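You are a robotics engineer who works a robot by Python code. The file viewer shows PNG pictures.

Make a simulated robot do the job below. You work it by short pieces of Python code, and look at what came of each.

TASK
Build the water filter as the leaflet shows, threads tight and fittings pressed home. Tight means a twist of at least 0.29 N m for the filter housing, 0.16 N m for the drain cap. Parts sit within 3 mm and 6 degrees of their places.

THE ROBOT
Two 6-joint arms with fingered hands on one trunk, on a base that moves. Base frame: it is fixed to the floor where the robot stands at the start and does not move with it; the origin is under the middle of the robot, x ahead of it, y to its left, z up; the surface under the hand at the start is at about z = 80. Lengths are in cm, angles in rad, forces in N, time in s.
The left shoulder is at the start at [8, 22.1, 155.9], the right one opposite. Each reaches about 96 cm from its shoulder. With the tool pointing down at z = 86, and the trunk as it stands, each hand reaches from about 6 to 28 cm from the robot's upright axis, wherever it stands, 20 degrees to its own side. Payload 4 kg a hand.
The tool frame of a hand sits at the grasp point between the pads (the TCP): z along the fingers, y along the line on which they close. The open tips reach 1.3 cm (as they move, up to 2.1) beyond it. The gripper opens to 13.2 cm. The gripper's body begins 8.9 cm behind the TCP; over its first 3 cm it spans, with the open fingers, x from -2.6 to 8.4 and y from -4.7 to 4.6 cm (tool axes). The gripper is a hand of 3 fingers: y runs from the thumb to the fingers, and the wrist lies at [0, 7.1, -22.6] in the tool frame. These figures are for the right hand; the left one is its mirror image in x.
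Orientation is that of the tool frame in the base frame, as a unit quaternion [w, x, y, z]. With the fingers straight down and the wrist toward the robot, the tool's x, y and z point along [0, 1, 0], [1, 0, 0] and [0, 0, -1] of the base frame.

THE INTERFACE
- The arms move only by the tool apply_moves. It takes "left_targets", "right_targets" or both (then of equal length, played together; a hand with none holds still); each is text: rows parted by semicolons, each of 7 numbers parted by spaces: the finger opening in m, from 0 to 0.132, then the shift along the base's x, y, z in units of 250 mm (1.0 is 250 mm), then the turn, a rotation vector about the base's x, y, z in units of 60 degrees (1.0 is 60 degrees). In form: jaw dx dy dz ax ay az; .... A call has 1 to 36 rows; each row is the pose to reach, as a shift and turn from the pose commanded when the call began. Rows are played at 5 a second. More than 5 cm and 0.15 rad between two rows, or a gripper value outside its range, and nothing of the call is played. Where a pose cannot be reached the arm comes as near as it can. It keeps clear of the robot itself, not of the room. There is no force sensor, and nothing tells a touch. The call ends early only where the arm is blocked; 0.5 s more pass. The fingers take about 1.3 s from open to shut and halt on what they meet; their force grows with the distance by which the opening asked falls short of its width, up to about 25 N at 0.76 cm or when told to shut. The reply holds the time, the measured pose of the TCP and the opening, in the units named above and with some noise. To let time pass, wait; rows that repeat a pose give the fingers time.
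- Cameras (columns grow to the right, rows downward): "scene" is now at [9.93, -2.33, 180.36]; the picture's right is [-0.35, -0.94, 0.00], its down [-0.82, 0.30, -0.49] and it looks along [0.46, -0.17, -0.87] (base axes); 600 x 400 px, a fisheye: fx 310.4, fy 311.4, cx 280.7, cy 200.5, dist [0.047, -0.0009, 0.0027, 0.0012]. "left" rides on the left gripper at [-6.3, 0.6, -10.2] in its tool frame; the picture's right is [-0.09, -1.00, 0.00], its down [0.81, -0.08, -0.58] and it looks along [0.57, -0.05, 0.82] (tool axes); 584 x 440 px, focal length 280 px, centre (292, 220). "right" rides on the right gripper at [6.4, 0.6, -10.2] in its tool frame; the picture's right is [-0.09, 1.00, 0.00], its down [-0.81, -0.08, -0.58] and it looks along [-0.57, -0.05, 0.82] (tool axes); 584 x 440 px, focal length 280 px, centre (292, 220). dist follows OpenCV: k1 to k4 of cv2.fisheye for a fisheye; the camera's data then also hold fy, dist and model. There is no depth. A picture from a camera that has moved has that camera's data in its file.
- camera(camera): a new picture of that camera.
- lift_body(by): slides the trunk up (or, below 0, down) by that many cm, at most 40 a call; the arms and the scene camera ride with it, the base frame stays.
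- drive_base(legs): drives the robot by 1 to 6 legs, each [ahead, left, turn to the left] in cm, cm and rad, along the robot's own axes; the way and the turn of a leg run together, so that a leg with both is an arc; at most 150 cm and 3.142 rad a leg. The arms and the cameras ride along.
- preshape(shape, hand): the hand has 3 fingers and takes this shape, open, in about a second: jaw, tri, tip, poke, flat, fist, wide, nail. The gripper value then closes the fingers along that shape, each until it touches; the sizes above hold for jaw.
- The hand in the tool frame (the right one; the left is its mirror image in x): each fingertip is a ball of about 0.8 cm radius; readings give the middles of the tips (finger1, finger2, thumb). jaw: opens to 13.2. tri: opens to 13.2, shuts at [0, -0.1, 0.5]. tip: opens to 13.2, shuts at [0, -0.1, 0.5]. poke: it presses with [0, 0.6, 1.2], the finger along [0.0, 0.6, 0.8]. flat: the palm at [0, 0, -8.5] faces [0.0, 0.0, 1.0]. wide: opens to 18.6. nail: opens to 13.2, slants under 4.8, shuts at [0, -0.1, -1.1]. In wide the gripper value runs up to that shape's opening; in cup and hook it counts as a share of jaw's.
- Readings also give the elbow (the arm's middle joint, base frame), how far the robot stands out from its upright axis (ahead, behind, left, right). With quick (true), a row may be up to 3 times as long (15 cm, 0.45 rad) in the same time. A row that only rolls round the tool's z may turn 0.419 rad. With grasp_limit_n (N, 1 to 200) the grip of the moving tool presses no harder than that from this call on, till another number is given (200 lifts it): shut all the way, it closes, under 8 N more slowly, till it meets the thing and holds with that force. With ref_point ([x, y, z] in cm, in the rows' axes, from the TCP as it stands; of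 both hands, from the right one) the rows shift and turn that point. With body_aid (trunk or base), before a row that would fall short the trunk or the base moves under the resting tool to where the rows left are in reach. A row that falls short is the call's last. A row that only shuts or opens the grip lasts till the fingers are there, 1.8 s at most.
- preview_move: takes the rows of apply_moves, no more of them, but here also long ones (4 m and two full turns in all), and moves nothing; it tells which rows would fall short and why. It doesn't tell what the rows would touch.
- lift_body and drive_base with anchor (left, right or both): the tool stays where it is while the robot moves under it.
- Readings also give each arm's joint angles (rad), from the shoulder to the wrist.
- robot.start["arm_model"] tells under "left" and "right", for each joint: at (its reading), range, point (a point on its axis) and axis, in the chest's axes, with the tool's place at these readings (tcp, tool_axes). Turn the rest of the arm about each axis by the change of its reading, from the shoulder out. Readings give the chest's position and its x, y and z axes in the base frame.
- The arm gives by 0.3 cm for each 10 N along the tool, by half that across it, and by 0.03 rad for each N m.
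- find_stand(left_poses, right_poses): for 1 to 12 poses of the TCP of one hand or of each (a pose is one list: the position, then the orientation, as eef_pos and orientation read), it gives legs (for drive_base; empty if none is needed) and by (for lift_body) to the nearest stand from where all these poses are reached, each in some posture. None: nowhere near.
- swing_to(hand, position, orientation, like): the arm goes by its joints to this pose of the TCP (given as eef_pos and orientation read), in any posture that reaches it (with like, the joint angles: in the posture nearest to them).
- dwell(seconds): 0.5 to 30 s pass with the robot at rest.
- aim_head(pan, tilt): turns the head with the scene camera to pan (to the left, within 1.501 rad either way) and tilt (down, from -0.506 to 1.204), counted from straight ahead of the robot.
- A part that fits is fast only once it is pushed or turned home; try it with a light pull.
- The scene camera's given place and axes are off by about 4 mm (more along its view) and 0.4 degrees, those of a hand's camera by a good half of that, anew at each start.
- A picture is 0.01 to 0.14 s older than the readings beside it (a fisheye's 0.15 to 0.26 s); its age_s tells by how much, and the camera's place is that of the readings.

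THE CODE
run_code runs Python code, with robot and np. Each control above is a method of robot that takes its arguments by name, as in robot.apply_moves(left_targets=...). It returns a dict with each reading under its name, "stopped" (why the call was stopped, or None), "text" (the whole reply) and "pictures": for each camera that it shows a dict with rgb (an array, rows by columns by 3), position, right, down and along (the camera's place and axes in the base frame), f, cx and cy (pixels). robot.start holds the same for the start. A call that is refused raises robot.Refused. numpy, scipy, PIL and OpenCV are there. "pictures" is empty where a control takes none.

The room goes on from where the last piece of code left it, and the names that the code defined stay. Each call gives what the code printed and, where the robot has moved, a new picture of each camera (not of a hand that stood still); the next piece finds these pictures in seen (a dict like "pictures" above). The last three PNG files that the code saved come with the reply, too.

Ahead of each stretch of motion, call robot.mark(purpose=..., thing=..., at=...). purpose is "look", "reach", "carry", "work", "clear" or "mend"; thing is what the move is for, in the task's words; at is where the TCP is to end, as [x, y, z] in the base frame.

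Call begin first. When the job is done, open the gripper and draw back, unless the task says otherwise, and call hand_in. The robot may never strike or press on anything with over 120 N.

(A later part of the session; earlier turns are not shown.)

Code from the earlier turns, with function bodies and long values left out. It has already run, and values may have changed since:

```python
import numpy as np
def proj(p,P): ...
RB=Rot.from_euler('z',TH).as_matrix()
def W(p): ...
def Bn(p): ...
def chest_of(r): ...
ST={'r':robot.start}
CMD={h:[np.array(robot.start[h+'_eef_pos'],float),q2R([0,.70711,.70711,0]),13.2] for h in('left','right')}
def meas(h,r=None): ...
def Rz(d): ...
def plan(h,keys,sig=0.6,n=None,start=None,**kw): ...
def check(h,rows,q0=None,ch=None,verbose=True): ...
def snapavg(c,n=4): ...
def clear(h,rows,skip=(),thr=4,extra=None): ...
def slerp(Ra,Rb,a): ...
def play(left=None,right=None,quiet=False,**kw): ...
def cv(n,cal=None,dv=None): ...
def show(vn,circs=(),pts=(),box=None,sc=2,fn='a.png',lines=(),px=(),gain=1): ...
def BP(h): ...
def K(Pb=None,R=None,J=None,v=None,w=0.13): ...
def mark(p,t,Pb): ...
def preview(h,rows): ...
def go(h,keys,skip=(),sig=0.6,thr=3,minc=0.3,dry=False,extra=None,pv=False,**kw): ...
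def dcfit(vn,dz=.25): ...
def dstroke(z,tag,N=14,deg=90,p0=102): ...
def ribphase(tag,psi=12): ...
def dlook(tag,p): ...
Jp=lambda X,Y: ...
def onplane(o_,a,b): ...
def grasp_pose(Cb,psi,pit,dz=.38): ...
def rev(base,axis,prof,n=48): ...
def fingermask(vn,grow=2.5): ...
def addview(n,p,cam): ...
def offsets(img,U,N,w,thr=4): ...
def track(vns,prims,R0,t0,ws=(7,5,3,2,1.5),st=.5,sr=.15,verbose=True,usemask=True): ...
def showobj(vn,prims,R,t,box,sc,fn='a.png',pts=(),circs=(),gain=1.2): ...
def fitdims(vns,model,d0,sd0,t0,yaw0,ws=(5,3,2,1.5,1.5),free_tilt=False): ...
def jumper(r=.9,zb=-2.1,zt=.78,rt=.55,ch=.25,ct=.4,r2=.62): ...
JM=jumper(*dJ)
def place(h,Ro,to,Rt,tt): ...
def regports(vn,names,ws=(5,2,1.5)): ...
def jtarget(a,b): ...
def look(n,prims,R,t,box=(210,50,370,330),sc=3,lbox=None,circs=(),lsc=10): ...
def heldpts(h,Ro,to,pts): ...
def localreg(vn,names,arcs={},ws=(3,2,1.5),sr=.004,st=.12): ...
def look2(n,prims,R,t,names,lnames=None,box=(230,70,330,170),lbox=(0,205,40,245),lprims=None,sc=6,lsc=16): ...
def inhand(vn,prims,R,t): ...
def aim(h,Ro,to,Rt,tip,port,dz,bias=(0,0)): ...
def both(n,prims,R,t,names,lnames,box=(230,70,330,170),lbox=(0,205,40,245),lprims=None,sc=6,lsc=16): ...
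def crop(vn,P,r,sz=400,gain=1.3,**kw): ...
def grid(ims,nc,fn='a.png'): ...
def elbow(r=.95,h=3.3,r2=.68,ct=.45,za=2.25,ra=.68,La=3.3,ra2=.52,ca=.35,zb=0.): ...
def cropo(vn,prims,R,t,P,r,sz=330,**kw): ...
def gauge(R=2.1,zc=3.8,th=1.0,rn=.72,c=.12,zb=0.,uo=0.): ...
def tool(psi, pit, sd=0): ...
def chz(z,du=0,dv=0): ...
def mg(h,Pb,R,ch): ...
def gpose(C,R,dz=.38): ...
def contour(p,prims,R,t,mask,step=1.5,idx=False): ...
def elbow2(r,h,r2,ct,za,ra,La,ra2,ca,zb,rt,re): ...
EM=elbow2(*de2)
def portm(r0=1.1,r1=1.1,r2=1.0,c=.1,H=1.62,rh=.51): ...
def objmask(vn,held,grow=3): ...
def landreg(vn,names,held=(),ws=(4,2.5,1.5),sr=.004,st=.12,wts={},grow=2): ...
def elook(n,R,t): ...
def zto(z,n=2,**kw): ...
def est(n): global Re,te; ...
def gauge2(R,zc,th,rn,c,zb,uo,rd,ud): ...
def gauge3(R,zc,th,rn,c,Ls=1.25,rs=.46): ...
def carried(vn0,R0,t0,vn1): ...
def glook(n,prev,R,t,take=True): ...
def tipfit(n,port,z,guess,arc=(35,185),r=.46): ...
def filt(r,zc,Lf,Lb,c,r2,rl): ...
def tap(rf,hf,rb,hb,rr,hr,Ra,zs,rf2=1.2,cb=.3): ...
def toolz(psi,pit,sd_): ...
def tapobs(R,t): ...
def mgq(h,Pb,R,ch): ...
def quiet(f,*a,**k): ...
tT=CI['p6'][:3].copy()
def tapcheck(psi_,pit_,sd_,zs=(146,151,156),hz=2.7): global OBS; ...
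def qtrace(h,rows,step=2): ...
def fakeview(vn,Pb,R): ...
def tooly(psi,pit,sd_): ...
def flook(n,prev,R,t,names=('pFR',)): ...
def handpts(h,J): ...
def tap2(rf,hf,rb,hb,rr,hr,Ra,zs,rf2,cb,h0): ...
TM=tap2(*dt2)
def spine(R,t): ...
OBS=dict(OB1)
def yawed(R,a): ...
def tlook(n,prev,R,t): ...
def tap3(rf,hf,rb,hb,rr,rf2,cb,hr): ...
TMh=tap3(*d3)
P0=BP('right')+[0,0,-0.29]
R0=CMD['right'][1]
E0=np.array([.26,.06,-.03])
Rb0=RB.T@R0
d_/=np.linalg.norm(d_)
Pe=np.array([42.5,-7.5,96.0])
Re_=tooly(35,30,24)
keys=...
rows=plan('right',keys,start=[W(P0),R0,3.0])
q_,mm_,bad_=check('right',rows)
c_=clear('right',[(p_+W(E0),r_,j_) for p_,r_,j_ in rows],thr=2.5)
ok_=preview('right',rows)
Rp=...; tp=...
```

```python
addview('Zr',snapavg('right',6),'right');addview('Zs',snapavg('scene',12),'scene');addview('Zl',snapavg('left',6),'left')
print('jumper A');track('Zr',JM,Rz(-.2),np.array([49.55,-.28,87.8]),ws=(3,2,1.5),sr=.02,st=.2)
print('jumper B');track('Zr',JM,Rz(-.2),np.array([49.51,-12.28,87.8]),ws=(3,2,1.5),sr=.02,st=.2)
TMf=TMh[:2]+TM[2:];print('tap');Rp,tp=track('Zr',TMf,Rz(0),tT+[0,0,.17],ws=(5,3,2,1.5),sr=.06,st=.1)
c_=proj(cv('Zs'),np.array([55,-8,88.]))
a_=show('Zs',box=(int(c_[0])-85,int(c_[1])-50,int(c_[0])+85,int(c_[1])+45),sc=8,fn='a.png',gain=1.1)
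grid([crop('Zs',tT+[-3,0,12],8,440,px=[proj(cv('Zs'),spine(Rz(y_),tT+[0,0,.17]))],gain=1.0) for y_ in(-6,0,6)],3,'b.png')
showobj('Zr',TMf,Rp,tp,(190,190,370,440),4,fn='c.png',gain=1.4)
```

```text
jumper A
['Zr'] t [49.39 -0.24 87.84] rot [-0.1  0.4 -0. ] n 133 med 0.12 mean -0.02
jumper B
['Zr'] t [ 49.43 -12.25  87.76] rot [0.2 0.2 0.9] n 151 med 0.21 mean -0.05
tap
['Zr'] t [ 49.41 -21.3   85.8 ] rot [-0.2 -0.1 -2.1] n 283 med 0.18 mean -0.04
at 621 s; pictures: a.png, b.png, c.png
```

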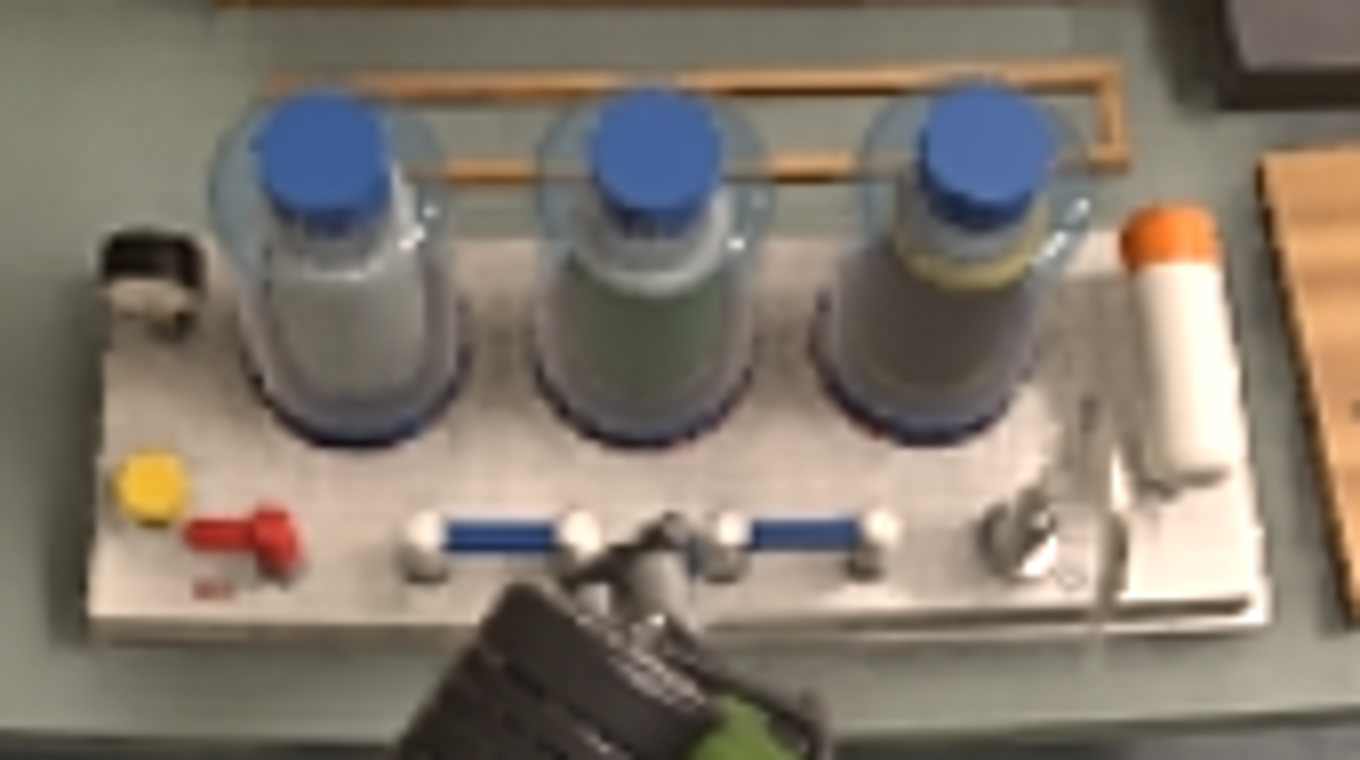

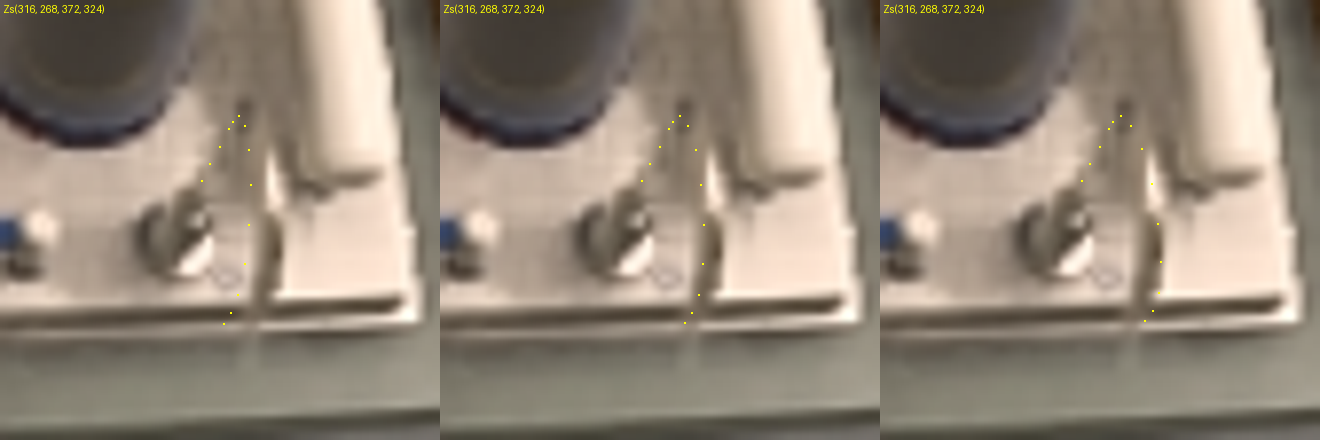

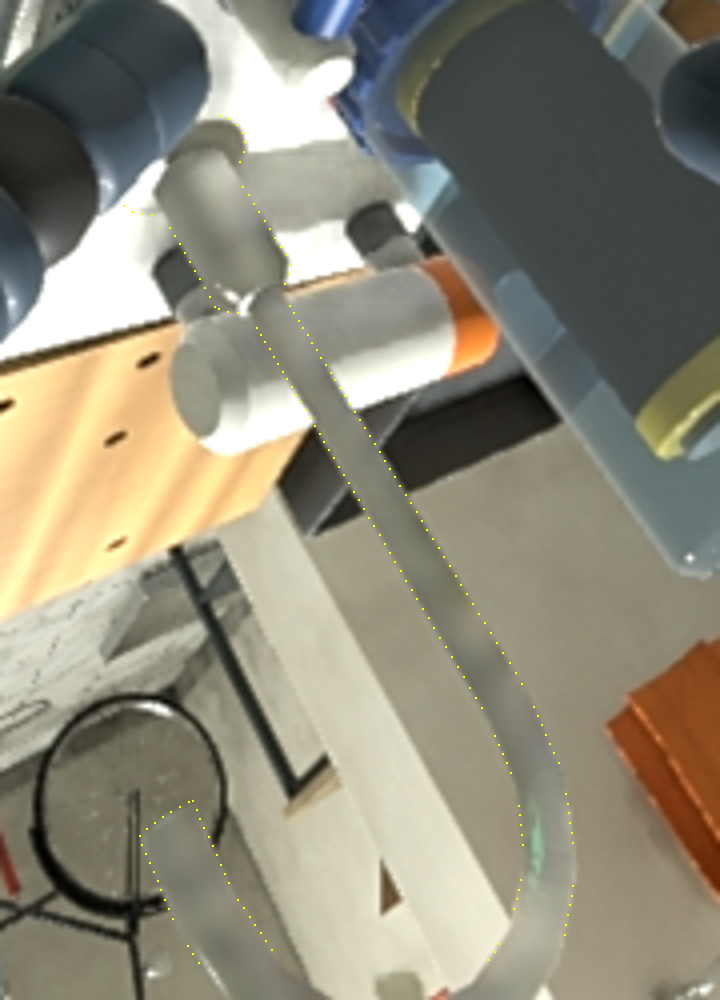

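```python
for h_ in('left','right'):clear(h_,[tuple(CMD[h_])],thr=14)
P0=BP('right')
for Pe,Re_ in(((39.5,-3,102),tooly(30,48,14)),((40,0,103),tooly(30,50,10)),((38.5,-2,100),tooly(30,44,12))):
    rows=quiet(plan,'right',[K(Pe,Re_,7.0,v=3)]);check('right',rows);print(preview('right',rows));clear('right',rows[-1:],thr=14)
show('Zl',sc=2,fn='a.png')
```

```text
clearance {}
  clearance {'bench': (13.4, 0, 8), 'plate': (10.8, 0, 8), 'H3': (12.1, 0, 4), 'H2': (7.9, 0, 4), 'H2k': (10.1, 0, 4), 'H1': (12.0, 0, 1), 'p2': (12.8, 0, 0), 'p3': (11.0, 0, 0), 'p4': (10.6, 0, 8), 'p5': (12.0, 0, 8), 'jA': (8.7, 0, 0), 'jA1': (10.7, 0, 0), 'jA2': (8.4, 0, 0), 'jB': (9.2, 0, 4), 'jB1': (8.9, 0, 8), 'jB2': (10.5, 0, 8), 'tap2': (13.6, 0, 4), 'tap3': (13.8, 0, 4), 'tap4': (13.6, 0, 12), 'tap5': (12.3, 0, 34), 'tap6': (11.8, 0, 33)}
right 5 rows; margins [0.74 0.76 0.49 2.62 0.15 2.26] err 0.0000 jump 0.08 bad [] end q [-1.13 -0.4   0.    2.07 -0.22 -1.68  0.74]
True
  clearance {'H2': (11.8, 0, 4), 'H2k': (13.4, 0, 4), 'H1': (13.1, 0, 0)}
right 6 rows; margins [0.74 0.79 0.5  2.62 0.14 2.3 ] err 0.0000 jump 0.06 bad [] end q [-1.13 -0.36  0.    2.07 -0.2  -1.65  0.7 ]
True
  clearance {'H2': (12.7, 0, 4), 'H1': (12.2, 0, 4), 'H1k': (13.6, 0, 4)}
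right 5 rows; margins [0.74 0.79 0.55 2.63 0.14 2.29] err 0.0000 jump 0.07 bad [] end q [-1.12 -0.36  0.    2.02 -0.16 -1.69  0.72]
True
  clearance {'H2': (12.3, 0, 4), 'H1': (13.1, 0, 4)}
at 621 s; pictures: scene, a.png
```

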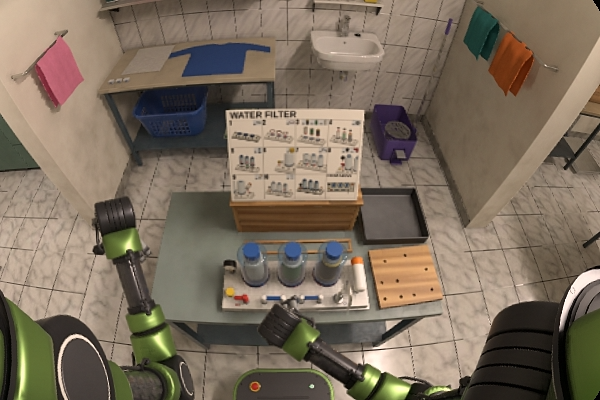

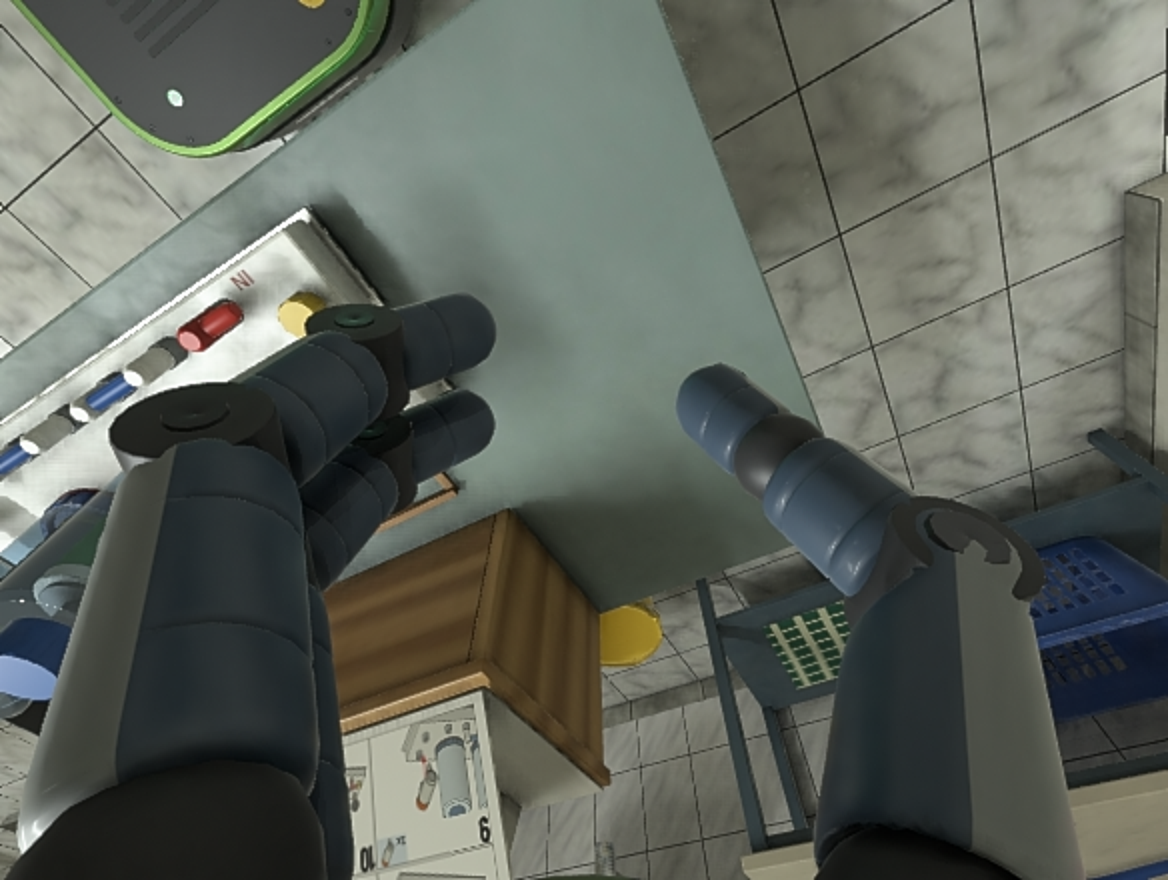

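```python
Pe=np.array([38.5,-2,100.]);mark('clear','water filter',Pe)
go('right',[K(Pe,tooly(30,44,12),7.0,v=3)],pv=True)
addview('Zr2',snapavg('right',6),'right');addview('Zs2',snapavg('scene',12),'scene')
c_=proj(cv('Zs2'),np.array([55,-8,88.]))
show('Zs2',box=(int(c_[0])-110,int(c_[1])-70,int(c_[0])+165,int(c_[1])+50),sc=5,fn='a.png',gain=1.1)
show('Zr2',sc=2,fn='b.png',gain=1.3)
print('elbow');track('Zr2',EM,Rz(-.2),np.array([49.59,8.78,85.57]),ws=(3,2,1.5),sr=.03,st=.2)
```

```text
right 5 rows; margins [0.74 0.79 0.55 2.63 0.14 2.29] err 0.0000 jump 0.07 bad [] end q [-1.12 -0.36  0.    2.02 -0.16 -1.69  0.72]
  clearance {}
  right at [38.69 -2.07 99.91] err [ 0.19 -0.07 -0.09] rot [-0.2 -0.2 -0. ] grip 6.9 q [-1.136, -0.365, 0.0, 2.014, -0.173, -1.691, 0.728]
elbow
['Zr2'] t [49.6   8.8  85.59] rot [ 0.3  0.2 -0.2] n 28 med 0.11 mean 0.04
at 622 s; pictures: scene, right, a.png, b.png
```

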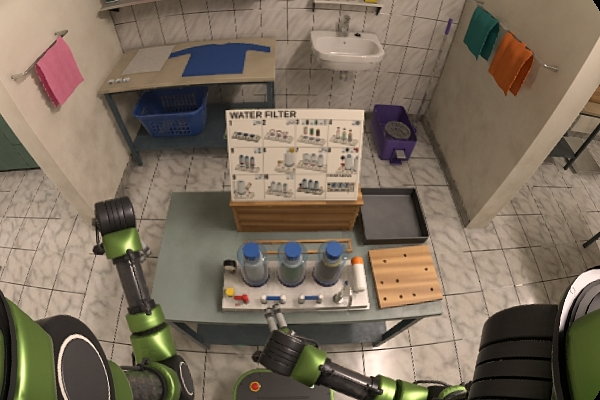

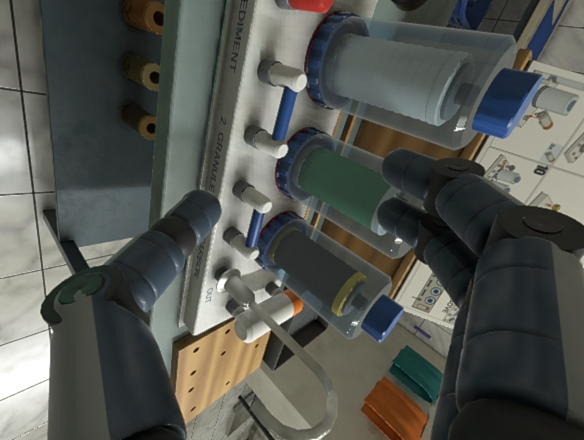

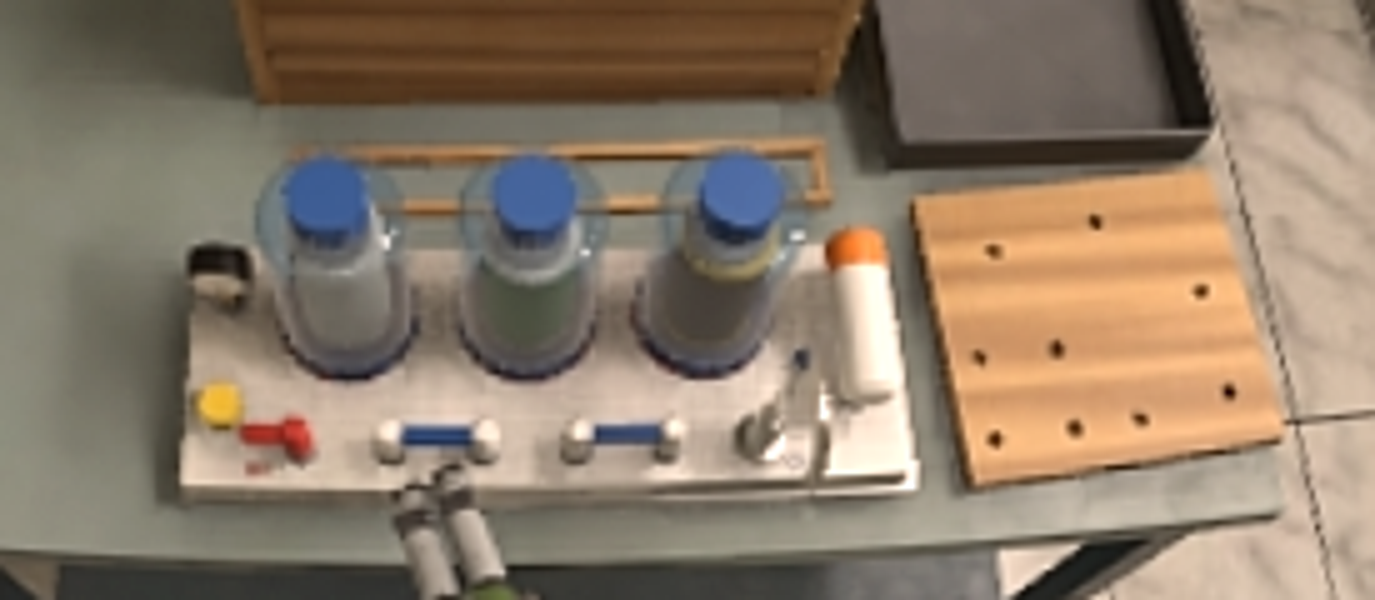

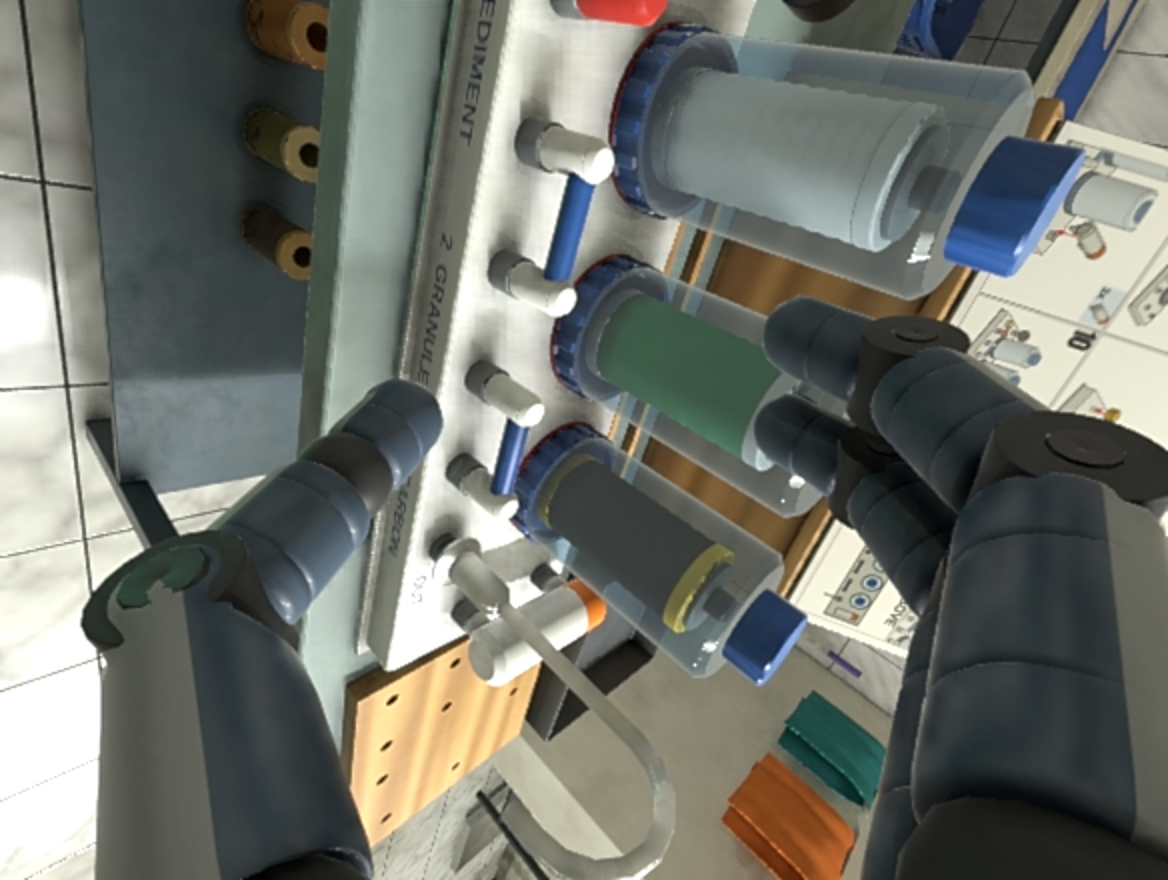

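Request:
hand_in()

```text
Handed in.
```

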